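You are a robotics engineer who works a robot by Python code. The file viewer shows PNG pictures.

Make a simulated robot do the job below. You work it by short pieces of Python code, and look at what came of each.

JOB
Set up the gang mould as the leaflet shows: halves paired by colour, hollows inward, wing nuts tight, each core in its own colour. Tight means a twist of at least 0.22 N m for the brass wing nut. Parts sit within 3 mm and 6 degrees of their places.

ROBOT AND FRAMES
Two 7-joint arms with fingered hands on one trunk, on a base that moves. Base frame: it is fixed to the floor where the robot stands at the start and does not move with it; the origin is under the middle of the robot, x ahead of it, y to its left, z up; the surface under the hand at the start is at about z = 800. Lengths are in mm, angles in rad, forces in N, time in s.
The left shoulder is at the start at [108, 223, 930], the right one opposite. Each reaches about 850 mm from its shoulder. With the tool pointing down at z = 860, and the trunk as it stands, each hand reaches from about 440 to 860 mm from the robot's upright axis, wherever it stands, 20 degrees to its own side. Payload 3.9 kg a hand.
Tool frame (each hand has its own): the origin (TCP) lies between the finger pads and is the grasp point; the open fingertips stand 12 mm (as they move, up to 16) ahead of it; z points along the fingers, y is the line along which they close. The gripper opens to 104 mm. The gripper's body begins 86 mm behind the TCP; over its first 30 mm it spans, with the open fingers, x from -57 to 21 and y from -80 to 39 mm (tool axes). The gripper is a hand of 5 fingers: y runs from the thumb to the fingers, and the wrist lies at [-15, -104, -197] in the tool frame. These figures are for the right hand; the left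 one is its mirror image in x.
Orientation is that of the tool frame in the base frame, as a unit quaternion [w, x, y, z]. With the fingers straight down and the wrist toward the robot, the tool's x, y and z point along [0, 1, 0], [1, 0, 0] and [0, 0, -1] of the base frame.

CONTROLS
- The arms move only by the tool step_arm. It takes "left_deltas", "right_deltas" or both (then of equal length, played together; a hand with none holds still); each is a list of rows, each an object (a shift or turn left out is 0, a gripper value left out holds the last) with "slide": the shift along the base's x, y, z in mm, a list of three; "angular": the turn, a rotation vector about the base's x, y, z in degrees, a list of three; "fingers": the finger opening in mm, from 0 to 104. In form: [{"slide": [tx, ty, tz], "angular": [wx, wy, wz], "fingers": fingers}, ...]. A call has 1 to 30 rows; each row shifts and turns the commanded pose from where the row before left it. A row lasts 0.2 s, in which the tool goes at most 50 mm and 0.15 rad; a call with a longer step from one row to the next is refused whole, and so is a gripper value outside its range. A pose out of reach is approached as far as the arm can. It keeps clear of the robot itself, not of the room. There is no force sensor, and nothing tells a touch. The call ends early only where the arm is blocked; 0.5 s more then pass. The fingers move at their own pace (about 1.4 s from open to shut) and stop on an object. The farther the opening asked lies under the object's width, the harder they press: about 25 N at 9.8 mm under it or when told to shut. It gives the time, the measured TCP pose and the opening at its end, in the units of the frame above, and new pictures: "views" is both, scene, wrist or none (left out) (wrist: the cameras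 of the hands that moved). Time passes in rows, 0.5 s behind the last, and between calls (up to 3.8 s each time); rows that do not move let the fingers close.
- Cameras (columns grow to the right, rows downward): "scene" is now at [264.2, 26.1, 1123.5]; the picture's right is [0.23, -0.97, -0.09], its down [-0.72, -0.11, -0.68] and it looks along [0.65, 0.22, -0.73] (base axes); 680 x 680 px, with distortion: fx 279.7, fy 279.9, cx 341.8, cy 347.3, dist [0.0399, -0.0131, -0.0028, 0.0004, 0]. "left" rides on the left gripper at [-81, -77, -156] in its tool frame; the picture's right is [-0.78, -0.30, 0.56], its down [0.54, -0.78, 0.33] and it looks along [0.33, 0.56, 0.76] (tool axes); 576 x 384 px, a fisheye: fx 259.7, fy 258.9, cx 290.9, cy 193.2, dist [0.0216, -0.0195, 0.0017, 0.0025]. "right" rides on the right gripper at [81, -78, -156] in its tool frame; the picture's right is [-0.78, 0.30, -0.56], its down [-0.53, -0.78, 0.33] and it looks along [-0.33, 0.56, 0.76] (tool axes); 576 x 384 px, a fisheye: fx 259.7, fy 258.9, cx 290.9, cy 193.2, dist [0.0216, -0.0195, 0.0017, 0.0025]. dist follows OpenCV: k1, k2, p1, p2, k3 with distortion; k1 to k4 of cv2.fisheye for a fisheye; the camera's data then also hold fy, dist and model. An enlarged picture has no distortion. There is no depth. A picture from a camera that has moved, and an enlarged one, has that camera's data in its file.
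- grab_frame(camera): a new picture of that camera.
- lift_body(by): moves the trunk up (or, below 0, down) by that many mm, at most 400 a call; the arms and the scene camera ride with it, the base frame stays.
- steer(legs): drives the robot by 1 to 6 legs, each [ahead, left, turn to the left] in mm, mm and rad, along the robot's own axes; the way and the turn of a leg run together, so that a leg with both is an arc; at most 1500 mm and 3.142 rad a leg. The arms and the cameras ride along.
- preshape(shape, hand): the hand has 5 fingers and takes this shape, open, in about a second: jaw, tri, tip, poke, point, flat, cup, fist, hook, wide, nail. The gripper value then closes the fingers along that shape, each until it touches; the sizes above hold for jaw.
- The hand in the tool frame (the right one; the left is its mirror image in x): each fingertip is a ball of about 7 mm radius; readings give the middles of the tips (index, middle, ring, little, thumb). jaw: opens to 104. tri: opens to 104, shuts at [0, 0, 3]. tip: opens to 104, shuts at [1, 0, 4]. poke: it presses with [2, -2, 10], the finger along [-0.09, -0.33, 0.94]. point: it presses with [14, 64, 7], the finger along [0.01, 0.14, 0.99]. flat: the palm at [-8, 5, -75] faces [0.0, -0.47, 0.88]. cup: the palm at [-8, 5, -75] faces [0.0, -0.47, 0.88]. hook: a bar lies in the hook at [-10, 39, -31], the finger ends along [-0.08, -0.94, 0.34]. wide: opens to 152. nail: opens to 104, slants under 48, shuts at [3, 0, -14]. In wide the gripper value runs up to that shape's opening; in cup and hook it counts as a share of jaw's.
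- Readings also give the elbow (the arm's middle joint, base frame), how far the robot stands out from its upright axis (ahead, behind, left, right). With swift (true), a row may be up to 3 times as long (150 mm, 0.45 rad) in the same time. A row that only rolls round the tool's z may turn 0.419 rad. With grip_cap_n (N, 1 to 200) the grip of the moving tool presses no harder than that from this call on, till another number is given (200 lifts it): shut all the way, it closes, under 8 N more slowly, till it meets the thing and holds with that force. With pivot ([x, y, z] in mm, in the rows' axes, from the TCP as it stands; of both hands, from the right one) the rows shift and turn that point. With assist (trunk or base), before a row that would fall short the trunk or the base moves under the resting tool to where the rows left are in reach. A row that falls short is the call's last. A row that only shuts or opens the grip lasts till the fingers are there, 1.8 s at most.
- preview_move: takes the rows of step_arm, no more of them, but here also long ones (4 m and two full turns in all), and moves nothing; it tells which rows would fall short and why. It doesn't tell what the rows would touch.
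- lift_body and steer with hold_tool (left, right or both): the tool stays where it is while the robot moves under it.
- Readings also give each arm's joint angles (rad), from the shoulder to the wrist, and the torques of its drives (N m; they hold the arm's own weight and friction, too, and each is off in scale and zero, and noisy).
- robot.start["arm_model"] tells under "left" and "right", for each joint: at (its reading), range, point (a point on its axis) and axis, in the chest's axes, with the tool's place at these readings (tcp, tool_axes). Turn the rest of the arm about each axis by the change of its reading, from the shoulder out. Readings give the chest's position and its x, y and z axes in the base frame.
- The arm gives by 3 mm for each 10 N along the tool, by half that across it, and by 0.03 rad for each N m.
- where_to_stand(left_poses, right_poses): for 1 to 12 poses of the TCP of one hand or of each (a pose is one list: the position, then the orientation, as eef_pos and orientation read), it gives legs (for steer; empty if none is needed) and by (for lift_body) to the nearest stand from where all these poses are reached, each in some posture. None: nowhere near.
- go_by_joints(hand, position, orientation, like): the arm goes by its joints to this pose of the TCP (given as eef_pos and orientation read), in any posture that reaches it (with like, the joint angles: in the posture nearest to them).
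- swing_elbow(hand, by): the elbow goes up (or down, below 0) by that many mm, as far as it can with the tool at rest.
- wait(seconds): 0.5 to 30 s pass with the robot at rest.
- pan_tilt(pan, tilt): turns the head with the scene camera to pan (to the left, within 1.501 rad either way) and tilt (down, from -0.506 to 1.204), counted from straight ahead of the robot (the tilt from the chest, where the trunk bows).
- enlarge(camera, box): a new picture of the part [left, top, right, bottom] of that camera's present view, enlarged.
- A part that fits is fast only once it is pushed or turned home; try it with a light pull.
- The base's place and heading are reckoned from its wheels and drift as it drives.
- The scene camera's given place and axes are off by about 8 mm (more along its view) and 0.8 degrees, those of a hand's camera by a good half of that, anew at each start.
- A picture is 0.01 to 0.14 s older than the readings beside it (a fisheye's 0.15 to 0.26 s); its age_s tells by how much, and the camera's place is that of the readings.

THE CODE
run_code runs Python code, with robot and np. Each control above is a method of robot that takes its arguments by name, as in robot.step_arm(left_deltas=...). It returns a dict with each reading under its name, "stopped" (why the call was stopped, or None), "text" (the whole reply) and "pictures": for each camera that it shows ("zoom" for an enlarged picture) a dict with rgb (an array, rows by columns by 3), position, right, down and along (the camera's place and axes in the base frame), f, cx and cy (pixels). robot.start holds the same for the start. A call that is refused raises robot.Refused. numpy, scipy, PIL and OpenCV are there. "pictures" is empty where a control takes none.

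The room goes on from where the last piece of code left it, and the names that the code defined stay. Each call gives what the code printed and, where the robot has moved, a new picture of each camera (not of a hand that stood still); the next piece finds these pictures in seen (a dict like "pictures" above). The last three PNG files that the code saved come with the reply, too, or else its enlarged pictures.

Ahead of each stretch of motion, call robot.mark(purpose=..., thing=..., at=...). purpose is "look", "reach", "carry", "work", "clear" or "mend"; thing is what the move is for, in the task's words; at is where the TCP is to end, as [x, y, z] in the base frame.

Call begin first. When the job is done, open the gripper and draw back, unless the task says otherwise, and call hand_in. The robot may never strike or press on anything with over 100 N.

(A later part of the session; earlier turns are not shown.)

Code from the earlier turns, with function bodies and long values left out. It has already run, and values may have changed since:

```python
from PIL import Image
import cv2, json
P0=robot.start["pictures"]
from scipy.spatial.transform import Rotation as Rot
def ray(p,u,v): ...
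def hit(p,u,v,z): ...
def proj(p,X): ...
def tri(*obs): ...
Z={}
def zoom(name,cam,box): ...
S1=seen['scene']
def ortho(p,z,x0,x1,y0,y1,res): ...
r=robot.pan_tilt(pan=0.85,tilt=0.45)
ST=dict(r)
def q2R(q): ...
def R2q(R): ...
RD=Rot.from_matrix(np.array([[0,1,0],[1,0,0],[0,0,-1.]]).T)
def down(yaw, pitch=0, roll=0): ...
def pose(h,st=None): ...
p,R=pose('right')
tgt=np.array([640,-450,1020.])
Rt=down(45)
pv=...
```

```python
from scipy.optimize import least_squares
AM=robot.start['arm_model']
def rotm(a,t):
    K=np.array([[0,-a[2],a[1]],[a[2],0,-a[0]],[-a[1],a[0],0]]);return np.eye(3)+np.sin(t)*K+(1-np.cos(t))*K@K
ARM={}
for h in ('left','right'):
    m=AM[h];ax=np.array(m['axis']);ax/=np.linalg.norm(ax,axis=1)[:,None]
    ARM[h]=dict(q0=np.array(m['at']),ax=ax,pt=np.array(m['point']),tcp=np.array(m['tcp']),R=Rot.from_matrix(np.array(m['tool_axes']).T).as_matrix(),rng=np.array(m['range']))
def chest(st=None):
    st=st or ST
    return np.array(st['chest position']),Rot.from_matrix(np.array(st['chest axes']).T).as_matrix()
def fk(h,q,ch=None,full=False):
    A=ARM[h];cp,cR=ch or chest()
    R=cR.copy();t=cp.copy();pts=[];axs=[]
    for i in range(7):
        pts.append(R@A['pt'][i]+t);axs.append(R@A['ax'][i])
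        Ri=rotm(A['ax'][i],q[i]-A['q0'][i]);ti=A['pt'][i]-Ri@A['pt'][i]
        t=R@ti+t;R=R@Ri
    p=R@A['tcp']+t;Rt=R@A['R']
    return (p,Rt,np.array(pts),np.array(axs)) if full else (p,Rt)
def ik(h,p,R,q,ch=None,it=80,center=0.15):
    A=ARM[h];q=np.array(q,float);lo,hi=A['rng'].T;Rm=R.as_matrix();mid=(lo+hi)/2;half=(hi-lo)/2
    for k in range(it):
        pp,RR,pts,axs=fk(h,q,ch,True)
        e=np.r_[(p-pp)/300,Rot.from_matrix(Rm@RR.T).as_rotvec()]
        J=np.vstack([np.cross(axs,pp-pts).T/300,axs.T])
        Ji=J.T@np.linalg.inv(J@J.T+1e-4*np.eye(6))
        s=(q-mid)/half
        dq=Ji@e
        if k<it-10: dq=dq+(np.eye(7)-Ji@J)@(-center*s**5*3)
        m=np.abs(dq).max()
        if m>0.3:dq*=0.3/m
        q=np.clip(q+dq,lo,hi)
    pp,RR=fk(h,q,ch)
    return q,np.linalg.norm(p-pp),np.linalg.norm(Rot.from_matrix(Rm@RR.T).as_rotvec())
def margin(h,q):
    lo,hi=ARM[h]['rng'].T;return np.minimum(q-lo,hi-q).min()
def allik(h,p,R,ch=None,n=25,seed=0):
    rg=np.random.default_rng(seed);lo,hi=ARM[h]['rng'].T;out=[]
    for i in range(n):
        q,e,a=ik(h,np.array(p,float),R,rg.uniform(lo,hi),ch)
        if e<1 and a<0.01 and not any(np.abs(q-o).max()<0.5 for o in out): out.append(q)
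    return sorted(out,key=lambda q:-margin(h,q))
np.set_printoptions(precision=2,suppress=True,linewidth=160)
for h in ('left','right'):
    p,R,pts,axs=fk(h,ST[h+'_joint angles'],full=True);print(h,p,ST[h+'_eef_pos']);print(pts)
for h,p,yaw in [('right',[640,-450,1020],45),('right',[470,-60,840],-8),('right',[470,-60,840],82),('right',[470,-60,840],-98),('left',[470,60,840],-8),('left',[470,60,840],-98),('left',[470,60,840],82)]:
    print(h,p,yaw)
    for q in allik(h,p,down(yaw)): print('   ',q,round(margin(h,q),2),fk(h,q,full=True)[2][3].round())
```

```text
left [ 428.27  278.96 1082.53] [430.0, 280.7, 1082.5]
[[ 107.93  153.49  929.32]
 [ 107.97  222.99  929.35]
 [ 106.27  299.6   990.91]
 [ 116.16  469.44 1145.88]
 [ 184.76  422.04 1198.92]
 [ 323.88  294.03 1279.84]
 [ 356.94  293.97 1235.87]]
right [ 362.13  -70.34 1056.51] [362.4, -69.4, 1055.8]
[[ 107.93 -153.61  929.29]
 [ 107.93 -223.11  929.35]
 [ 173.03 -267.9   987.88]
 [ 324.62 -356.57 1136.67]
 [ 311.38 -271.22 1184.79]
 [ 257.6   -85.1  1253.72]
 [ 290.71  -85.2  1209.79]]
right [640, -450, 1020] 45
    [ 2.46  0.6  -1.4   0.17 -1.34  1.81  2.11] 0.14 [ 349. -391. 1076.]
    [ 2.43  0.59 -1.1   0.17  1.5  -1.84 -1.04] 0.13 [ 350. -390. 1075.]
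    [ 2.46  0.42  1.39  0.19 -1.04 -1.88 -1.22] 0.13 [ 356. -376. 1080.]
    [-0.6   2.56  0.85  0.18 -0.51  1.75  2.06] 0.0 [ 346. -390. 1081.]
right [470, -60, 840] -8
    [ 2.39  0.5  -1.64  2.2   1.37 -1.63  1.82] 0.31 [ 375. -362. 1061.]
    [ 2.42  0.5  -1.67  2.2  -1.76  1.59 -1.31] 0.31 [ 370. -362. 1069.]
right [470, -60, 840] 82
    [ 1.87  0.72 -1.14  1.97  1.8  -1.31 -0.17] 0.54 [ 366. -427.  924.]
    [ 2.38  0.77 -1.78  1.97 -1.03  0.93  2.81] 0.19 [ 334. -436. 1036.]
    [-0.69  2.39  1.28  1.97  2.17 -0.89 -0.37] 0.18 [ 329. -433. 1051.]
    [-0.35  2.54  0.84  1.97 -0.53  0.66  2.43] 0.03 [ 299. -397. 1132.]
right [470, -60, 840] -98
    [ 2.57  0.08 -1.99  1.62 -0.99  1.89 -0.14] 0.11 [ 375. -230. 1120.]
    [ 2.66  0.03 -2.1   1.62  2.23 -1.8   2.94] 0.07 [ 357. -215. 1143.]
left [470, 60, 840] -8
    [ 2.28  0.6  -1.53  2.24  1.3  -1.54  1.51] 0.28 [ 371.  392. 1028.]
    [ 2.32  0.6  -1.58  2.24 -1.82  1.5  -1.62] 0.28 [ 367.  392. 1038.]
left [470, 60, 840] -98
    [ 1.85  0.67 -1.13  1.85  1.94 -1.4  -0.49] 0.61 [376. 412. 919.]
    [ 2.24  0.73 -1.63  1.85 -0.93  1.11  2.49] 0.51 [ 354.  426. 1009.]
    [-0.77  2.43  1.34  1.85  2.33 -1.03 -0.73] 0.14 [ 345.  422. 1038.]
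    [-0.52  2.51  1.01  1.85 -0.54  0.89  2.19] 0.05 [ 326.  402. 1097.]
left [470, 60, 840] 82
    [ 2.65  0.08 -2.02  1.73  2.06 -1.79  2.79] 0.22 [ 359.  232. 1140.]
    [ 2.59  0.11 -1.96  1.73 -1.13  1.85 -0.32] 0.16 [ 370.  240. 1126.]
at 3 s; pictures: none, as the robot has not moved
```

```python
def mkch(x,z,pitch,y=0,yaw=0):
    return np.array([x,y,z],float),(Rot.from_euler('z',yaw,degrees=True)*Rot.from_euler('y',pitch,degrees=True)).as_matrix()
def yawrange(h,p,ch,y0):
    p=np.array(p,float)
    seed=np.array([1.8,0.7,-1.15,1.9,1.8,-1.3,0.0])
    q0,e,a=ik(h,p,down(y0),seed,ch)
    if e>1: return None
    out=[]
    for s in (-1,1):
        q=q0.copy();y=y0
        while abs(y-y0)<260:
            q2,e,a=ik(h,p,down(y+s*10),q,ch,it=25)
            if e>1 or a>0.01 or margin(h,q2)<0.08:break
            q=q2;y+=s*10
        out.append(y)
    return out,q0,fk(h,q0,ch,True)[2][3].round()
for ch in [mkch(72,942,20),mkch(50,1050,14),mkch(30,1150,8),mkch(0,1258,0)]:
    print(ch[0])
    for h,p,y0 in [('left',[488,107,865],-60),('right',[438,-235,865],60),('left',[438,-235,865],-60),('right',[488,107,865],60),('left',[470,-20,830],-90),('right',[470,-20,830],80),('left',[480,300,830],-30)]:
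        print('  ',h,p,yawrange(h,p,ch,y0))
```

```text
[ 72.   0. 942.]
   left [488, 107, 865] ([-160, 100], array([ 1.96,  0.87, -1.16,  2.03,  1.7 , -1.31,  0.16]), array([333., 460., 946.]))
   right [438, -235, 865] ([-50, 150], array([ 1.81,  1.29, -0.96,  2.14,  1.92, -1.37, -0.13]), array([ 216., -534.,  928.]))
   left [438, -235, 865] ([-130, -20], array([ 2.16, -0.13, -1.38,  1.54,  1.4 , -1.22,  0.7 ]), array([ 420.,  161., 1010.]))
   right [488, 107, 865] ([-60, 160], array([ 2.06,  0.24, -1.31,  1.75,  1.45, -1.26,  0.52]), array([ 427., -282.,  981.]))
   left [470, -20, 830] ([-170, 90], array([ 1.87,  0.48, -1.19,  1.84,  1.75, -1.29, -0.2 ]), array([407., 358., 922.]))
   right [470, -20, 830] ([-90, 170], array([ 1.87,  0.62, -1.19,  1.96,  1.7 , -1.27, -0.04]), array([ 386., -399.,  924.]))
   left [480, 300, 830] ([-130, 50], array([ 1.69,  1.42, -0.97,  2.14,  1.61, -1.27,  0.22]), array([174., 544., 926.]))
[  50.    0. 1050.]
   left [488, 107, 865] ([-180, 90], array([ 1.58,  0.88, -1.21,  2.05,  1.46, -1.15,  0.09]), array([305., 464., 997.]))
   right [438, -235, 865] ([20, 180], array([ 1.36,  1.32, -0.99,  2.17,  1.71, -1.13, -0.25]), array([ 181., -537., 1007.]))
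   left [438, -235, 865] ([-130, -20], array([ 1.79, -0.12, -1.49,  1.56,  1.15, -1.14,  0.7 ]), array([ 410.,  165., 1037.]))
   right [488, 107, 865] ([-50, 170], array([ 1.72,  0.25, -1.4 ,  1.77,  1.22, -1.16,  0.49]), array([ 408., -287., 1014.]))
   left [470, -20, 830] ([-190, 80], array([ 1.53,  0.49, -1.26,  1.81,  1.57, -1.18, -0.33]), array([375., 360., 964.]))
   right [470, -20, 830] ([-80, 200], array([ 1.52,  0.62, -1.25,  1.93,  1.49, -1.15, -0.16]), array([ 354., -400.,  966.]))
   left [480, 300, 830] ([-160, 110], array([ 1.27,  1.41, -1.03,  2.13,  1.38, -0.98,  0.2 ]), array([ 152.,  543., 1014.]))
[  30.    0. 1150.]
   left [488, 107, 865] ([-230, 80], array([ 1.18,  0.83, -1.18,  1.94,  1.26, -1.04, -0.03]), array([ 275.,  452., 1035.]))
   right [438, -235, 865] ([-80, 230], array([ 0.99,  1.24, -1.01,  2.06,  1.53, -0.94, -0.35]), array([ 167., -528., 1071.]))
   left [438, -235, 865] ([-120, -20], array([ 1.38, -0.12, -1.48,  1.46,  0.9 , -1.1 ,  0.57]), array([ 374.,  164., 1043.]))
   right [488, 107, 865] ([-50, 160], array([ 1.33,  0.24, -1.37,  1.66,  1.  , -1.09,  0.36]), array([ 370., -282., 1029.]))
   left [470, -20, 830] ([-210, 80], array([ 1.19,  0.45, -1.24,  1.66,  1.42, -1.11, -0.51]), array([ 335.,  346., 1000.]))
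   right [470, -20, 830] ([-80, 230], array([ 1.16,  0.57, -1.22,  1.78,  1.33, -1.07, -0.34]), array([ 314., -386., 1000.]))
   left [480, 300, 830] ([-200, 110], array([ 0.92,  1.29, -1.05,  1.99,  1.17, -0.79,  0.19]), array([ 149.,  533., 1077.]))
[   0.    0. 1258.]
   left [488, 107, 865] ([-210, 100], array([ 0.81,  0.69, -1.12,  1.66,  1.16, -0.91, -0.27]), array([ 234.,  418., 1083.]))
   right [438, -235, 865] ([-100, 210], array([ 0.64,  1.05, -1.01,  1.8 ,  1.42, -0.82, -0.54]), array([ 153., -500., 1122.]))
   left [438, -235, 865] ([-100, -20], array([ 0.97, -0.16, -1.43,  1.18,  0.74, -0.93,  0.32]), array([ 304.,  150., 1080.]))
   right [488, 107, 865] ([-50, 130], array([ 0.93,  0.16, -1.29,  1.38,  0.87, -0.95,  0.1 ]), array([ 304., -257., 1069.]))
   left [470, -20, 830] ([-160, 60], array([ 0.85,  0.32, -1.17,  1.32,  1.34, -1.04, -0.83]), array([ 282.,  307., 1056.]))
   right [470, -20, 830] ([-60, 200], array([ 0.8 ,  0.44, -1.15,  1.46,  1.26, -0.98, -0.64]), array([ 263., -348., 1053.]))
   left [480, 300, 830] ([-180, 80], array([ 0.62,  1.08, -1.07,  1.68,  1.08, -0.62,  0.06]), array([ 145.,  503., 1126.]))
at 3 s; pictures: none, as the robot has not moved
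```

```python
CAMT={'right':(np.array([81,-78,-156.]),np.array([[-0.78,0.30,-0.56],[-0.53,-0.78,0.33],[-0.33,0.56,0.76]])),
      'left':(np.array([-81,-77,-156.]),np.array([[-0.78,-0.30,0.56],[0.54,-0.78,0.33],[0.33,0.56,0.76]]))}
def camat(h,p,R):
    t,M=CAMT[h];c=dict(P0[h]);c['position']=p+R.apply(t);c['right'],c['down'],c['along']=R.apply(M);return c
mask=np.ones((384,576),np.uint8)
cv2.fillPoly(mask,[np.array([[298,175],[370,140],[500,230],[576,240],[576,384],[380,384],[390,285],[255,335],[250,310],[310,255],[345,215],[300,200]])],0)
BL=np.array([617,182,797.]);BR=np.array([556,-236,797.]);TL=np.array([771,163,1057.])
e1=BR-BL;e2=TL-BL;nn=np.cross(e1,e2)
av=-e1/np.linalg.norm(e1);nv=np.array([av[1],-av[0],0])
G=np.array([BR+av*a+nv*n+[0,0,20] for a in np.arange(10,420,30) for n in np.arange(30,330,30)])
def vis(c):
    o=c['position'];t=((BL-o)@nn)/((G-o)@nn);X=o+t[:,None]*(G-o)-BL
    s1=X@e1/(e1@e1);s2=X@e2/(e2@e2)
    blk=(t>0)&(t<1)&(s1>0)&(s1<1)&(s2>0)&(s2<1)
    uv=proj(c,G);ok=((G-o)@c['along']>0)&(uv[:,0]>15)&(uv[:,0]<560)&(uv[:,1]>5)&(uv[:,1]<379)
    m=mask[np.clip(uv[:,1].astype(int),0,383),np.clip(uv[:,0].astype(int),0,575)]>0
    return (ok&m&~blk).mean()
res=[]
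q0=np.array(ST['right_joint angles'])
for yaw in (30,45,60,75):
  for pit in (-20,0,20,40):
    for x in (650,700,750):
      for y in (-350,-420,-490):
        for z in (930,1000,1070):
            R=down(yaw,-pit);p=np.array([x,y,z],float);v=vis(camat('right',p,R))
            if v>0.6:
                for sd in (q0,np.array([2.0,0.6,-1.3,0.8,1.5,-1.3,0.5])):
                    q,e,a=ik('right',p,R,sd,it=30)
                    if e<1 and margin('right',q)>0.1: res.append((round(v,2),yaw,pit,x,y,z,q))
res.sort(key=lambda t:-t[0])
for t in res[:25]:print(t)
print(down(0,-20).apply([0,0,1]))
```

```text
(np.float64(0.82), 45, 40, 750, -420, 930, array([ 1.85,  0.71, -0.44,  0.44,  1.77, -1.38, -1.17]))
(np.float64(0.79), 45, 40, 700, -490, 930, array([ 1.92,  0.81, -0.45,  0.32,  1.79, -1.53, -1.27]))
(np.float64(0.75), 30, 40, 750, -490, 930, array([ 1.76,  0.84, -0.46,  0.61,  1.75, -1.18, -1.01]))
(np.float64(0.71), 45, 40, 750, -350, 930, array([ 1.66,  0.75, -0.46,  0.88,  1.8 , -1.2 , -0.9 ]))
(np.float64(0.7), 30, 40, 700, -490, 930, array([ 1.54,  1.03, -0.44,  0.98,  1.87, -1.11, -0.85]))
(np.float64(0.69), 30, 40, 750, -420, 930, array([ 1.61,  0.91, -0.55,  1.01,  1.77, -0.99, -0.74]))
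(np.float64(0.69), 45, 40, 650, -490, 930, array([ 1.58,  1.02, -0.35,  0.83,  1.97, -1.45, -1.04]))
(np.float64(0.69), 45, 40, 700, -420, 930, array([ 1.59,  0.9 , -0.39,  0.91,  1.89, -1.31, -0.95]))
(np.float64(0.69), 60, 40, 650, -420, 930, array([ 1.66,  0.9 , -0.4 ,  0.78,  2.02, -1.61, -1.1 ]))
(np.float64(0.69), 60, 40, 700, -350, 930, array([ 1.68,  0.75, -0.42,  0.78,  1.93, -1.49, -1.06]))
(np.float64(0.68), 30, 20, 750, -420, 930, array([ 1.95,  0.79, -0.85,  0.72,  1.61, -1.26, -0.67]))
(np.float64(0.67), 75, 40, 650, -350, 930, array([ 1.75,  0.76, -0.48,  0.68,  2.06, -1.76, -1.17]))
(np.float64(0.66), 30, 20, 700, -490, 930, array([ 1.94,  0.94, -0.83,  0.74,  1.69, -1.35, -0.76]))
(np.float64(0.64), 30, 40, 750, -490, 1000, array([ 2.04,  0.77, -0.55,  0.38,  1.67, -1.26, -1.03]))
(np.float64(0.63), 45, 20, 650, -490, 930, array([ 1.96,  0.98, -0.82,  0.69,  1.84, -1.57, -0.99]))
(np.float64(0.61), 45, 20, 700, -420, 930, array([ 1.94,  0.85, -0.81,  0.73,  1.77, -1.47, -0.88]))
[ 0.34  0.   -0.94]
at 3 s; pictures: none, as the robot has not moved
```

```python
def leafdist(X):
    X=np.atleast_2d(X)-BL;s1=np.clip(X@e1/(e1@e1),0,1);s2=np.clip(X@e2/(e2@e2),0,1)
    return np.linalg.norm(X-np.outer(s1,e1)-np.outer(s2,e2),axis=1)
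HP=np.array([[6,65,10],[-50,65,0],[0,-68,10],[-50,74,-60],[24,74,-60],[81,-78,-156],[0,0,0]],float)
def simpath(h,qa,qb,ch=None,n=11):
    hp=HP*([1,1,1] if h=='right' else [-1,1,1])
    for s in np.linspace(0,1,n):
        q=qa+(qb-qa)*s;p,R,pts,_=fk(h,q,ch,True);H=p+hp@R.T
        print(round(s,1),p.round(),'elbow',pts[3].round(),'wrist',pts[5].round(),'leaf',leafdist(H).min().round(),'minz',H[:,2].min().round())
Rl=down(42,-38);pl=np.array([745,-440,935.])
ql,e,a=ik('right',pl,Rl,np.array([1.85,0.71,-0.44,0.44,1.77,-1.38,-1.17]));print(ql,e,a,vis(camat('right',pl,Rl)))
simpath('right',q0,ql)
for q in allik('right',pl,Rl): print(q,margin('right',q))
```

```text
[ 1.85  0.7  -0.25  0.46  1.54 -1.42 -1.12] 3.2155493553843715e-13 1.9384902619781856e-16 0.7928571428571428
0.0 [ 362.  -70. 1057.] elbow [ 325. -357. 1137.] wrist [ 258.  -85. 1254.] leaf 257.0 minz 1046.0
0.1 [ 317.   -0. 1098.] elbow [ 337. -364. 1118.] wrist [ 298. -116. 1288.] leaf 302.0 minz 1056.0
0.2 [ 284.   31. 1207.] elbow [ 347. -371. 1098.] wrist [ 343. -157. 1312.] leaf 368.0 minz 1138.0
0.3 [ 299.   -4. 1351.] elbow [ 356. -379. 1077.] wrist [ 391. -206. 1324.] leaf 436.0 minz 1266.0
0.4 [ 380. -107. 1473.] elbow [ 363. -386. 1056.] wrist [ 439. -261. 1322.] leaf 411.0 minz 1387.0
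0.5 [ 510. -253. 1517.] elbow [ 368. -394. 1035.] wrist [ 485. -319. 1305.] leaf 334.0 minz 1355.0
0.6 [ 651. -395. 1458.] elbow [ 371. -401. 1014.] wrist [ 527. -380. 1273.] leaf 261.0 minz 1267.0
0.7 [ 759. -488. 1320.] elbow [ 372. -408.  992.] wrist [ 561. -439. 1227.] leaf 211.0 minz 1173.0
0.8 [ 809. -513. 1153.] elbow [ 371. -415.  971.] wrist [ 587. -494. 1169.] leaf 198.0 minz 1097.0
0.9 [ 799. -485. 1015.] elbow [ 368. -422.  951.] wrist [ 601. -545. 1101.] leaf 188.0 minz 970.0
1.0 [ 745. -440.  935.] elbow [ 363. -429.  931.] wrist [ 604. -587. 1026.] leaf 160.0 minz 885.0
[ 1.85  0.7  -0.26  0.46  1.55 -1.42 -1.12] 0.42255851441557657
[ 1.93  0.79 -0.78  0.46 -1.12  1.31  1.99] 0.4213931704111172
[ 2.03  0.42  1.24  0.46 -0.03 -1.65 -1.37] 0.3521714635184183
[-0.81  2.37  0.67  0.45  0.38  1.2   1.69] 0.19692942183304707
[ 2.32  0.78 -2.45  0.46 -2.78 -1.19 -1.45] 0.07776213579441649
[-0.75  2.5  -0.01  0.46 -2.08 -1.3  -1.57] 0.0636515499455319
[-1.09  2.3   1.82  0.46  2.49 -1.23 -1.22] 0.05987670785303201
at 3 s; pictures: none, as the robot has not moved
```

```python
def pathdev(h,qa,qb,ch=None,n=15):
    hp=HP*([1,1,1] if h=='right' else [-1,1,1])
    F=[fk(h,qa+(qb-qa)*s,ch) for s in np.linspace(0,1,n)];P=np.array([f[0] for f in F])
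    d=P[-1]-P[0];t=np.clip((P-P[0])@d/(d@d),0,1)
    dev=np.linalg.norm(P-P[0]-np.outer(t,d),axis=1).max()
    H=np.vstack([p+hp@R.T for p,R in F])
    return dev,leafdist(H).min(),H[:,2].min(),np.linalg.norm(np.diff(P,axis=0),axis=1).sum()
rg=np.random.default_rng(1)
from scipy.optimize import minimize
def cost(q):
    dev,lf,mz,L=pathdev('right',q0,q);d2,lf2,mz2,L2=pathdev('right',q,ql,n=8)
    return L+L2+5*max(0,dev-170)+5*max(0,130-min(lf,lf2))+5*max(0,880-min(mz,mz2))+1000*max(0,q[5]+0.35)+2000*max(0,0.25-margin('right',q))+60*np.abs(q-ql).sum()
best=[]
for k in range(4):
    s=minimize(cost,ql+rg.normal(0,0.3,7)+[0,0,0,0.6,0,0.8,0],method='Nelder-Mead',options=dict(maxfev=900))
    best.append((s.fun,s.x));print(round(s.fun),s.x,np.round(pathdev('right',q0,s.x)),np.round(pathdev('right',s.x,ql)),fk('right',s.x)[0])
```

```text
1586 [ 0.83  1.75 -0.38  1.76  1.64 -0.38  2.44] [166. 141. 880. 781.] [108. 160. 880. 314.] [ 620.57 -498.44  975.79]
1555 [ 1.08  1.47 -0.19  2.2   0.5  -0.45 -1.1 ] [ 170.  134. 1002.  673.] [201. 134. 885. 562.] [ 564.27 -363.61 1140.58]
1568 [ 1.26  1.13 -0.37  2.22 -0.11 -0.54 -1.48] [ 161.  130. 1006.  631.] [171. 122. 885. 591.] [ 542.21 -301.15 1193.66]
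2438 [ 2.65  0.27 -0.19  1.18  2.53 -1.22 -1.12] [ 185.  257. 1043. 1075.] [207. 108. 885. 988.] [ 146.26 -101.68 1452.76]
at 3 s; pictures: none, as the robot has not moved
```

```python
zoom('e','scene',[100,160,290,290])
zoom('f','scene',[150,300,480,680])
robot.mark(purpose="look",thing="second blue half",at=[362,-69,1056])
r=robot.pan_tilt(pan=-1.0,tilt=0.45);ST=dict(r)
S3=r['pictures']['scene']
```

```text
at 5 s; pictures: scene, 033_zoom.png, 034_zoom.png
```

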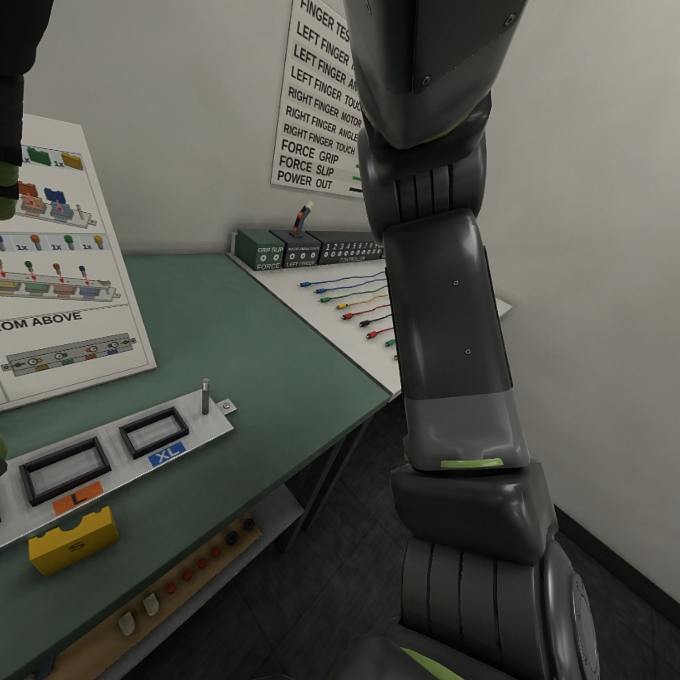

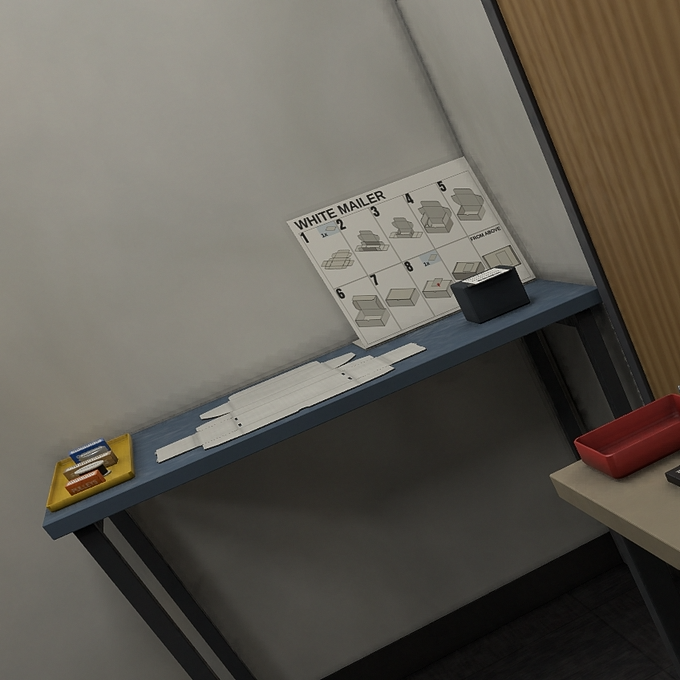

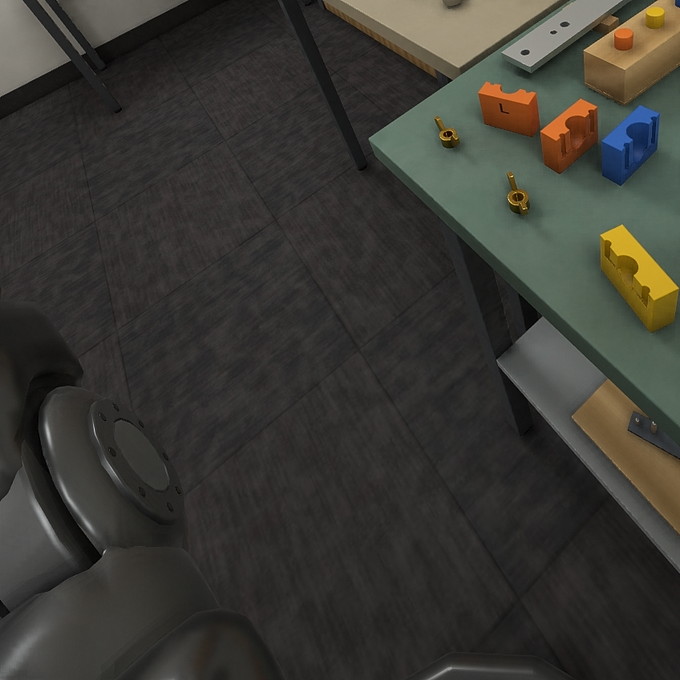

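```python
zoom('s3_plate','scene',[100,330,260,490])
zoom('s3_leaf','scene',[0,110,170,410])
qm=np.array([1.26,1.13,-0.37,2.22,-0.11,-0.54,-1.48])
pm,Rm=fk('right',qm);Rm=Rot.from_matrix(Rm)
robot.mark(purpose="look",thing="second blue half behind the leaflet",at=list(map(float,pl)))
r=robot.go_by_joints(hand='right',position=list(map(float,pm)),orientation=R2q(Rm),like=list(map(float,qm)));ST=dict(r)
print(r['text'])
```

```text
Traceback (most recent call last):
  File "code16", line 7, in <module>
    r=robot.go_by_joints(hand='right',position=list(map(float,pm)),orientation=R2q(Rm),like=list(map(float,qm)));ST=dict(r)
Refused: it found no way there; nothing moved
at 5 s; pictures: scene, 037_zoom.png, 038_zoom.png
```

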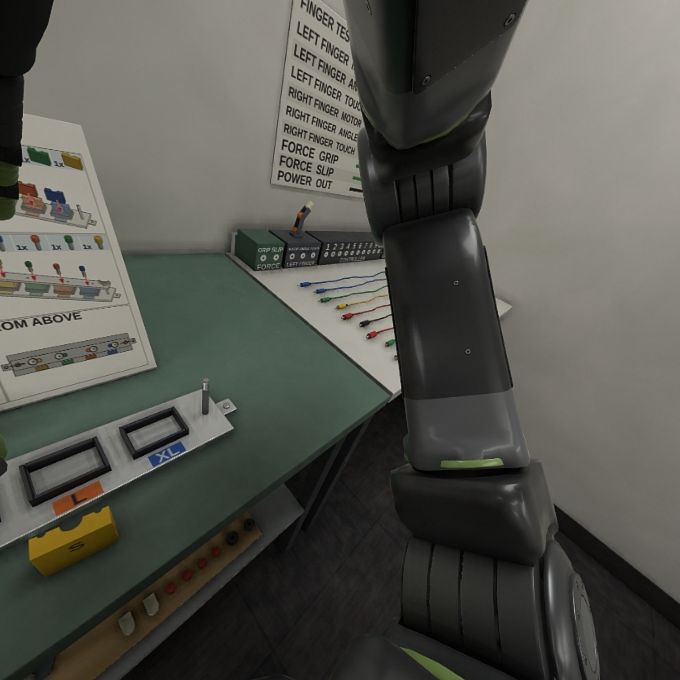

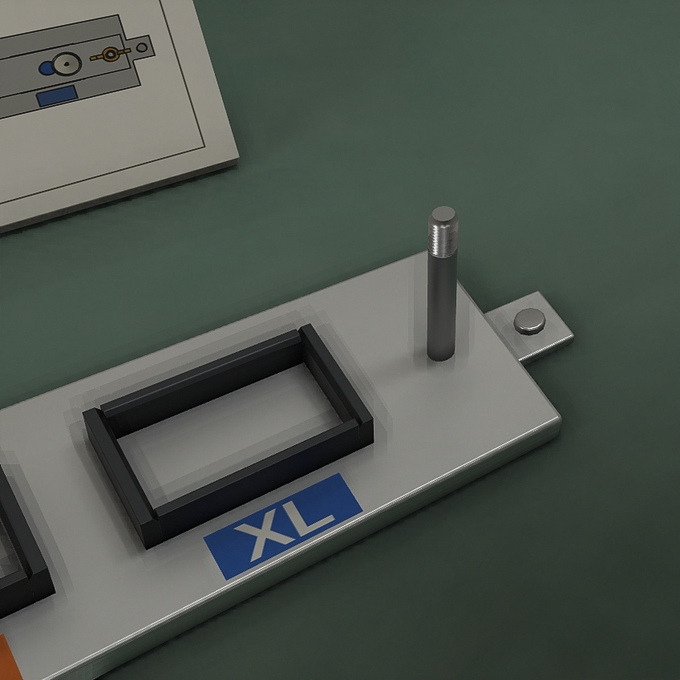

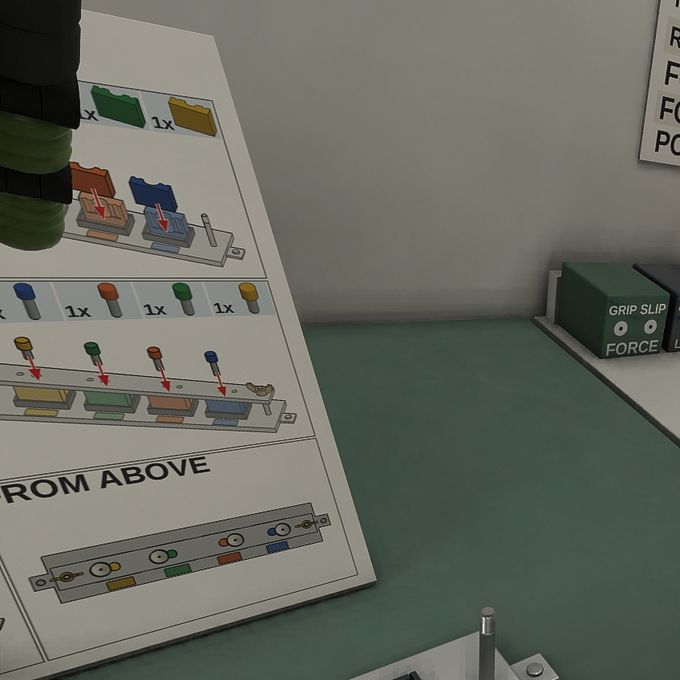

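```python
rg=np.random.default_rng(2);lo,hi=ARM['right']['rng'].T
cands=[]
for k in range(25000):
    q=rg.uniform([1.2,0.3,-2.0,0.25,-2.6,0.3,-2.8],[2.7,1.2,-0.3,1.4,0.5,1.85,-0.5])
    p,R=fk('right',q);H=p+HP@R.T
    if p[0]<550 or p[1]>-300 or H[:,2].min()<880 or leafdist(H).min()<90 or p[2]>1200 or H[:,0].max()>800: continue
    v=vis(camat('right',p,Rot.from_matrix(R)))
    if v>0.4:cands.append((v,q,p,Rot.from_matrix(R)))
cands.sort(key=lambda t:-t[0])
for v,q,p,R in cands[:12]:print(round(v,2),q,p.round(),R.apply([0,0,1]),round((R*pose('right')[1].inv()).magnitude(),2))
```

```text
1.0 [ 2.25  1.11 -1.78  0.66  0.1   1.82 -0.54] [ 601. -450. 1047.] [0.6  0.68 0.42] 3.07
1.0 [ 1.96  0.89 -0.92  0.44 -0.71  1.45 -0.64] [ 733. -484. 1032.] [0.8  0.41 0.44] 3.01
1.0 [ 1.57  1.16 -1.05  1.19  0.13  0.76 -1.69] [ 707. -419. 1026.] [0.43 0.37 0.82] 2.96
1.0 [ 1.63  1.15 -0.63  0.48 -0.58  1.67 -0.72] [ 614. -594.  976.] [0.77 0.36 0.52] 2.96
1.0 [ 1.74  1.16 -0.88  1.07 -0.45  1.03 -1.03] [ 681. -438. 1091.] [0.53 0.49 0.69] 2.92
1.0 [ 1.67  0.91 -0.52  0.37 -0.4   1.43 -1.65] [ 673. -555. 1051.] [0.25 0.38 0.89] 2.86
1.0 [ 1.83  1.02 -0.89  0.57 -0.4   1.62 -0.62] [ 662. -482. 1040.] [0.66 0.49 0.57] 3.04
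1.0 [ 1.99  1.12 -1.4   0.94 -0.17  0.68 -1.37] [ 751. -497. 1067.] [0.64 0.33 0.7 ] 2.97
1.0 [ 1.54  1.08 -0.76  0.94 -0.33  1.2  -1.18] [ 683. -441. 1023.] [0.47 0.49 0.73] 2.94
1.0 [ 1.93  1.18 -1.34  0.96 -0.01  0.81 -0.95] [ 728. -511. 1063.] [0.73 0.11 0.68] 2.89
1.0 [ 1.45  1.13 -0.6   0.87 -0.29  1.28 -0.68] [ 663. -511. 1024.] [0.7  0.27 0.67] 2.9
1.0 [ 2.12  0.95 -1.86  0.71  0.17  1.13 -1.2 ] [ 760. -424.  997.] [0.68 0.47 0.56] 3.07
at 5 s; pictures: none, as the robot has not moved
```

```python
def rows_from(poses,fingers=None):
    out=[]
    for i in range(1,len(poses)):
        (p0,R0),(p1,R1)=poses[i-1],poses[i]
        d={"slide":[float(x) for x in p1-p0],"angular":[float(x) for x in (R1*R0.inv()).as_rotvec(degrees=True)]}
        out.append(d)
    if fingers is not None and out: out[0]['fingers']=float(fingers)
    return out
def resample(poses,ds=42,da=0.135,minn=1):
    # dense poses -> rows within limits, evenly in cost
    P=np.array([p for p,R in poses]);Rs=Rot.concatenate([R for p,R in poses])
    c=np.maximum(np.linalg.norm(np.diff(P,axis=0),axis=1)/ds,(Rs[1:]*Rs[:-1].inv()).magnitude()/da)+1e-9
    s=np.r_[0,np.cumsum(c)];n=max(minn,int(np.ceil(s[-1])));t=np.linspace(0,s[-1],n+1);t[-1]=s[-1]
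    from scipy.spatial.transform import Slerp
    Ri=Slerp(s,Rs)(t)
    return [(np.array([np.interp(t[i],s,P[:,k]) for k in range(3)]),Ri[i]) for i in range(n+1)]
ql2=np.array([1.6,1.12,-1.0,1.15,0.0,0.8,-1.5])
p_,R_=fk('right',ql2);c=camat('right',p_,Rot.from_matrix(R_));print(p_,vis(c),c['position'],c['along'])
q0=np.array(ST['right_joint angles'])
dense=[]
pr,Rr=pose('right');pf,Rf=fk('right',q0);dp=pr-pf;dR=Rr*Rot.from_matrix(Rf).inv()
for s in np.linspace(0,1,60):
    w=np.array([1-(1-s)**2]*4+[s**1.5,s**1.2,s]);q=q0+(ql2-q0)*w;p,R=fk('right',q);dense.append((p+dp,dR*Rot.from_matrix(R)))
ps=resample(dense);print(len(ps))
for p,R in ps[::2]:H=p+R.apply(HP);print(p.round(),leafdist(H).min().round(),H[:,2].min().round(),np.linalg.norm(H-[200,0,1130],axis=1).min().round())
rowsL=rows_from(ps)
print(robot.preview_move(right_deltas=rowsL)['text'])
```

```text
[ 712.4  -411.89 1041.43] 1.0 [ 660.1  -573.71  951.67] [0.4  0.86 0.33]
24
[ 362.  -70. 1056.] 256.0 1046.0 118.0
[ 397.  -80. 1050.] 217.0 1028.0 167.0
[ 431.  -93. 1039.] 179.0 999.0 199.0
[ 464. -108. 1026.] 134.0 969.0 237.0
[ 497. -127. 1011.] 86.0 943.0 281.0
[ 530. -151.  998.] 44.0 921.0 329.0
[ 563. -179.  987.] 7.0 905.0 379.0
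[ 595. -213.  981.] 13.0 887.0 432.0
[ 627. -252.  982.] 15.0 880.0 486.0
[ 656. -296.  990.] 12.0 886.0 539.0
[ 682. -343. 1006.] 42.0 904.0 577.0
[ 703. -390. 1028.] 73.0 935.0 608.0
every row is in reach
right fingertips at the last pose, as now bent (base frame): [[748.0, -378.0, 1010.0], [737.0, -366.0, 1012.0], [722.0, -355.0, 1010.0], [702.0, -353.0, 997.0], [683.0, -448.0, 1077.0]]
at 5 s; pictures: scene
```

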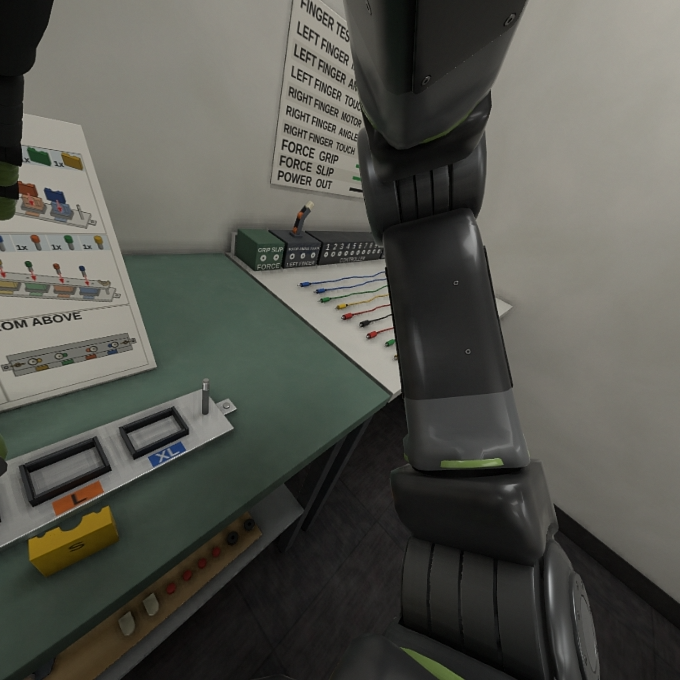

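```python
HP2=np.vstack([HP,[[-58,-68,-129],[24,-68,-129],[-58,40,-110],[24,40,-110],[-15,-104,-197]]])
ql2=np.array([1.75,1.12,-1.15,1.0,0.0,0.95,-1.0])
p_,R_=fk('right',ql2);c=camat('right',p_,Rot.from_matrix(R_));print(p_,vis(c),c['position'],c['along'],proj(c,[[640,-100,810],[850,-200,810],[700,150,810]]))
def bez(qv,n=25):
    return [(1-s)**2*q0+2*s*(1-s)*qv+s*s*ql2 for s in np.linspace(0,1,n)]
def cst(qv):
    Q=bez(qv,13);F=[fk('right',q) for q in Q];P=np.array([f[0] for f in F]);H=np.vstack([p+HP2@R.T for p,R in F[:-1]])
    Rs=Rot.from_matrix(np.array([f[1] for f in F]))
    return np.linalg.norm(np.diff(P,axis=0),axis=1).sum()+200*(Rs[1:]*Rs[:-1].inv()).magnitude().sum()+10*max(0,100-leafdist(H).min())+10*max(0,910-H[:,2].min())+3000*max(0,0.15-min(margin('right',q) for q in Q[3:]))+3000*max(0,0.5-min(q[5] for q in Q))+30*np.abs(qv-(q0+ql2)/2).sum()
s=minimize(cst,(q0+ql2)/2+[0,0.5,0,0,0,0,0],method='Nelder-Mead',options=dict(maxfev=1500));print(s.x,s.fun)
dense=[(fk('right',q)[0]+dp,dR*Rot.from_matrix(fk('right',q)[1])) for q in bez(s.x,60)]
ps=resample(dense);print(len(ps))
for p,R in ps[::2]:H=p+R.apply(HP2);print(p.round(),leafdist(H).min().round(),H[:,2].min().round())
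rowsL=rows_from(ps)
print(robot.preview_move(right_deltas=rowsL)['text'])
```

```text
[ 721.55 -446.2  1040.96] 0.9785714285714285 [ 660.05 -589.4   928.29] [0.39 0.82 0.43] [[451.16  46.78]
 [319.86   9.27]
 [422.09  60.3 ]]
[ 2.1   1.62 -1.17  1.48 -0.64  1.48 -1.28] 1231.2377087448249
26
[ 362.  -70. 1056.] 256.0 1046.0
[ 380.  -91. 1056.] 234.0 1036.0
[ 397. -113. 1058.] 217.0 1019.0
[ 415. -135. 1061.] 195.0 1006.0
[ 434. -159. 1065.] 169.0 998.0
[ 456. -186. 1071.] 144.0 995.0
[ 480. -216. 1078.] 126.0 998.0
[ 508. -251. 1085.] 118.0 992.0
[ 538. -289. 1090.] 113.0 990.0
[ 572. -330. 1093.] 100.0 991.0
[ 609. -372. 1090.] 99.0 992.0
[ 651. -409. 1079.] 111.0 971.0
[ 697. -437. 1056.] 110.0 945.0
every row is in reach
right fingertips at the last pose, as now bent (base frame): [[741.0, -399.0, 1011.0], [729.0, -390.0, 1020.0], [715.0, -383.0, 1026.0], [691.0, -382.0, 1021.0], [710.0, -495.0, 1072.0]]
at 5 s; pictures: scene
```

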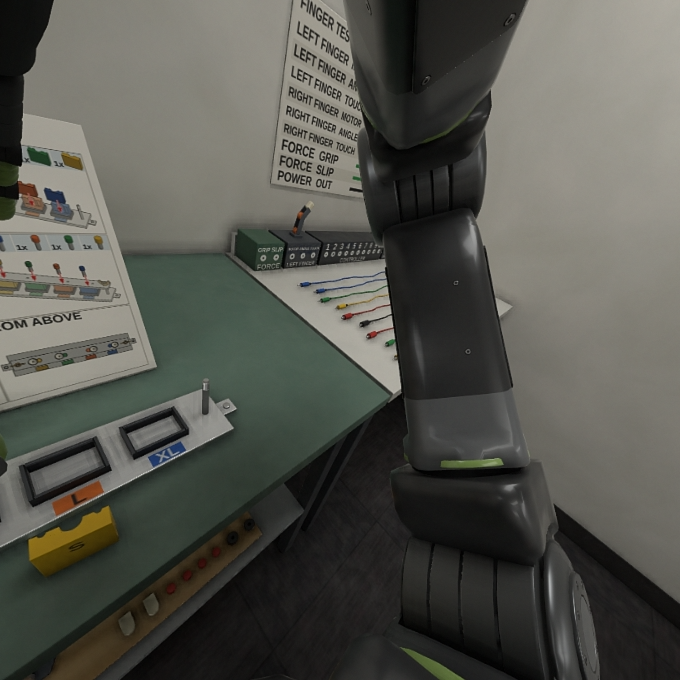

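```python
axl=np.cross([0,0,1],c['along']);axl/=np.linalg.norm(axl)
n=len(dense);d2=[]
for i,(p,R) in enumerate(dense):
    w=(i/(n-1))**2;d2.append((p+np.array([-10,0,-25])*w,Rot.from_rotvec(axl*np.radians(14)*w)*R))
ps=resample(d2);c2=camat('right',*ps[-1]);print(len(ps),c2['position'],c2['along'],vis(c2),min(leafdist(p+R.apply(HP2)).min() for p,R in ps))
rowsL=rows_from(ps)
t=robot.preview_move(right_deltas=rowsL)['text'];print(t)
if t.startswith('every'):
    robot.mark(purpose="look",thing="second blue half behind the leaflet",at=list(map(float,ps[-1][0])))
    r=robot.step_arm(right_deltas=rowsL);ST=dict(r);print(r['text'])
```

```text
25 [ 640.28 -608.95  944.08] [0.42 0.89 0.19] 1.0 100.66251939436705
every row is in reach
right fingertips at the last pose, as now bent (base frame): [[727.0, -407.0, 975.0], [716.0, -396.0, 982.0], [702.0, -387.0, 988.0], [678.0, -387.0, 985.0], [704.0, -487.0, 1058.0]]
time_s: 11.4
left_eef_pos: [429.7, 279.1, 1082.0]
left_orientation: [0.0, 0.706, 0.708, -0.001]
left_width: 103.8
left_shape: jaw
left_fingertips: [[-5.9, 57.5, 3.1], [10.3, 58.8, 3.9], [27.5, 59.9, -0.3], [43.3, 56.8, -18.6], [-0.5, -58.9, 2.6]]
left_joint angles: [0.379, 2.244, 0.778, 1.829, 2.1, -1.477, 0.679]
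left_joint torques: [5.78, 11.66, 5.6, -5.04, -0.5, 0.48, -0.03]
left_elbow: [115.1, 468.7, 1146.3]
right_eef_pos: [712.0, -445.8, 1017.2]
right_orientation: [0.858, -0.315, 0.345, -0.217]
right_width: 103.5
right_shape: jaw
right_fingertips: [[5.9, 58.4, 2.7], [-11.1, 58.7, 5.0], [-27.4, 59.1, -0.2], [-42.0, 57.2, -18.8], [-0.5, -59.2, 2.8]]
right_joint angles: [1.826, 1.171, -1.211, 1.028, -0.269, 1.004, -0.869]
right_joint torques: [11.95, 1.29, 6.26, 1.59, 0.84, -0.48, 0.02]
right_elbow: [249.3, -517.8, 927.1]
right joints allow a turn about the tool's z of: [0.698, -0.873]
trunk travel left (down, up): [-75.0, 316.0]
robot x, y, heading: [0.8, 0.1, 0.002]
stands out: [738.0, 452.0, 550.0, 644.0]
chest position: [70.4, -0.5, 944.3]
chest axes: [[0.939, 0.0003, -0.344], [0.0, 1.0, 0.0008], [0.344, -0.0007, 0.939]]
head pan, tilt: [-0.998, 0.45]
at 11 s; pictures: scene, right
```

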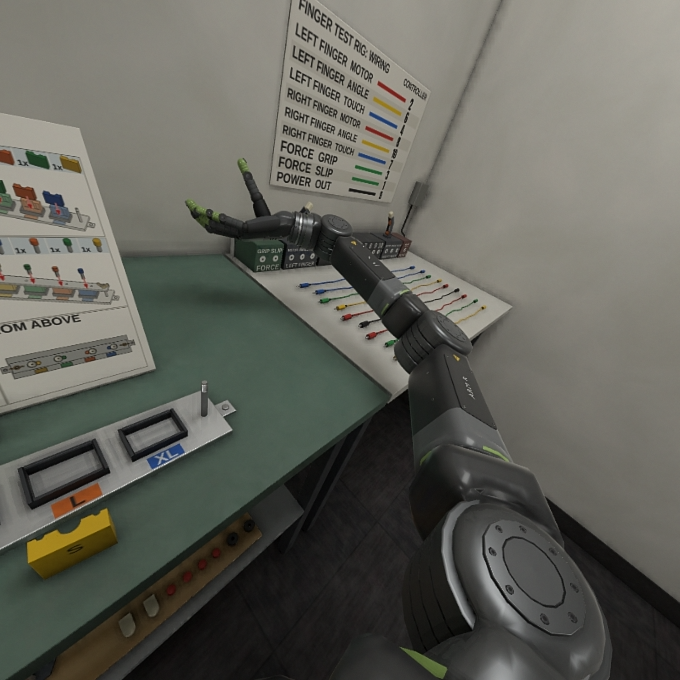

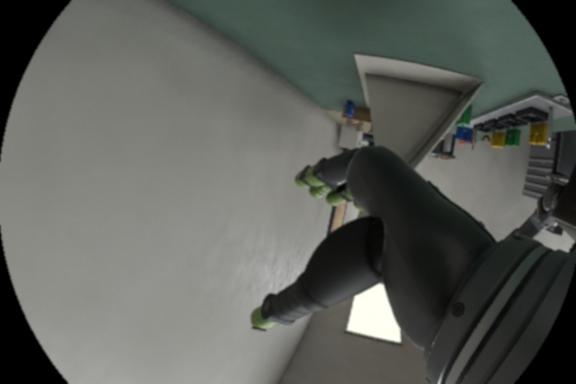

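```python
R4=seen['right'];S4=seen['scene']
z=zoom('r4_a','right',[310,70,406,166]);Image.fromarray(z['rgb'][::-1,::-1]).save('o1.png')
z=zoom('r4_b','right',[320,20,520,180]);Image.fromarray(z['rgb'][::-1,::-1]).save('o2.png')
print(hit(R4,349,102,797))
```

```text
[863.02 162.81 797.  ]
at 11 s; pictures: o1.png, o2.png
```

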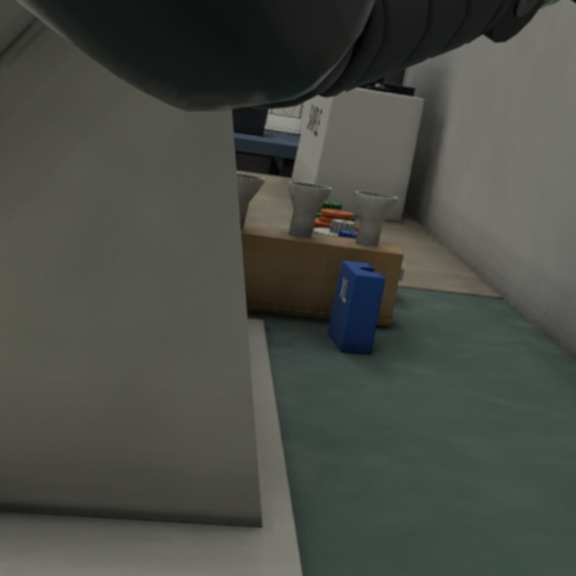

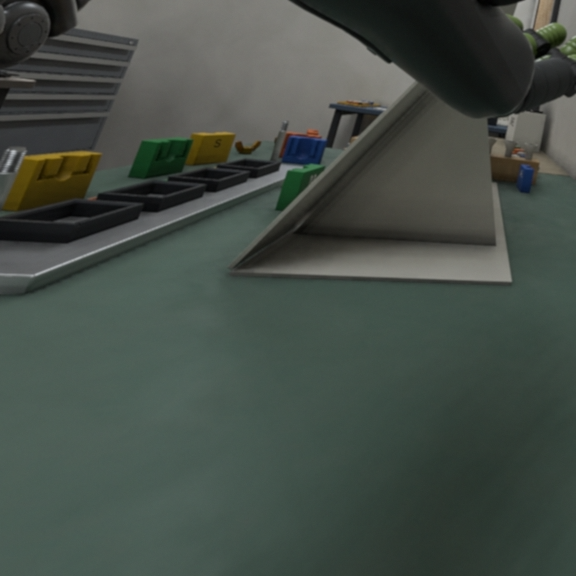

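```python
za,zb=Z['r4_a'],Z['r4_b']
f=lambda u,v:(575-u,575-v)
for nm,uv in [('blue near bottom L',(341,351)),('blue near bottom R',(372,353)),('blue far bottom L',(329,334)),('rack far end bottom',(391,325)),('stand far back corner',(264,320)),('gusset back bottom',(262,527)),('table back left',(501,297))]:
    print(nm,hit(za,*f(*uv),795),hit(za,*f(*uv),800))
for nm,uv in [('stand near back',(512,283)),('leaflet BR',(229,272)),('gusset',(495,245))]:
    print(nm,hit(zb,*f(*uv),795),hit(zb,*f(*uv),800))
print('funnel4',tri((za,*f(375,195)),(Z['a'],177,181)),'funnel3',tri((za,*f(310,185)),(Z['a'],188,215)))
print('rack far top corner',tri((za,*f(402,248)),(Z['a'],215,175)))
for uv in [(354,277),(384,278),(342,262)]: 
    print(hit(za,*f(*uv),828),hit(za,*f(*uv),833))
```

```text
blue near bottom L [848.49 149.24 795.  ] [841.58 124.03 800.  ]
blue near bottom R [866.79 150.5  795.  ] [859.27 125.25 800.  ]
blue far bottom L [851.72 194.83 795.  ] [844.71 168.1  800.  ]
rack far end bottom [902.53 241.3  795.  ] [893.83 213.03 800.  ]
stand far back corner [817.71 220.74 795.  ] [811.83 193.15 800.  ]
gusset back bottom [ 754.63 -141.12  795.  ] [ 750.84 -156.68  800.  ]
table back left [1037.3   403.35  795.  ] [1024.11  369.69  800.  ]
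stand near back [ 752.74 -235.4   795.  ] [ 749.02 -247.82  800.  ]
leaflet BR [ 551.32 -208.44  795.  ] [ 554.3  -221.75  800.  ]
gusset [ 754.24 -139.38  795.  ] [ 750.46 -154.99  800.  ]
funnel4 (array([861.37, 195.01, 876.77]), [1.3, 1.3]) funnel3 (array([822.54, 202.  , 876.94]), [1.4, 1.4])
rack far top corner (array([876.17, 169.58, 849.65]), [2.6, 2.6])
[861.09 200.29 828.  ] [851.7  165.81 833.  ]
[882.22 208.95 828.  ] [871.93 174.1  833.  ]
[867.23 258.91 828.  ] [857.58 221.94 833.  ]
at 11 s; pictures: none, as the robot has not moved
```

```python
zoom('r4_plate','right',[440,60,576,170])
zoom('s4_hand','scene',[170,130,340,300])
robot.mark(purpose="reach",thing="green back half",at=[560,-50,900])
r=robot.preshape(shape='tip',hand='right');ST=dict(r)
print(r['right_fingertips'],r['right_width'])
z=zoom('s4_hand_tip','scene',[170,130,340,300])
```

```text
[[0.6, 57.8, 1.9], [-9.0, -2.6, -44.9], [-25.4, -7.8, -52.9], [-36.7, -9.2, -57.4], [-0.5, -59.2, 2.8]] 98.3
at 12 s; pictures: scene, right, 050_zoom.png, 051_zoom.png, 053_zoom.png
```

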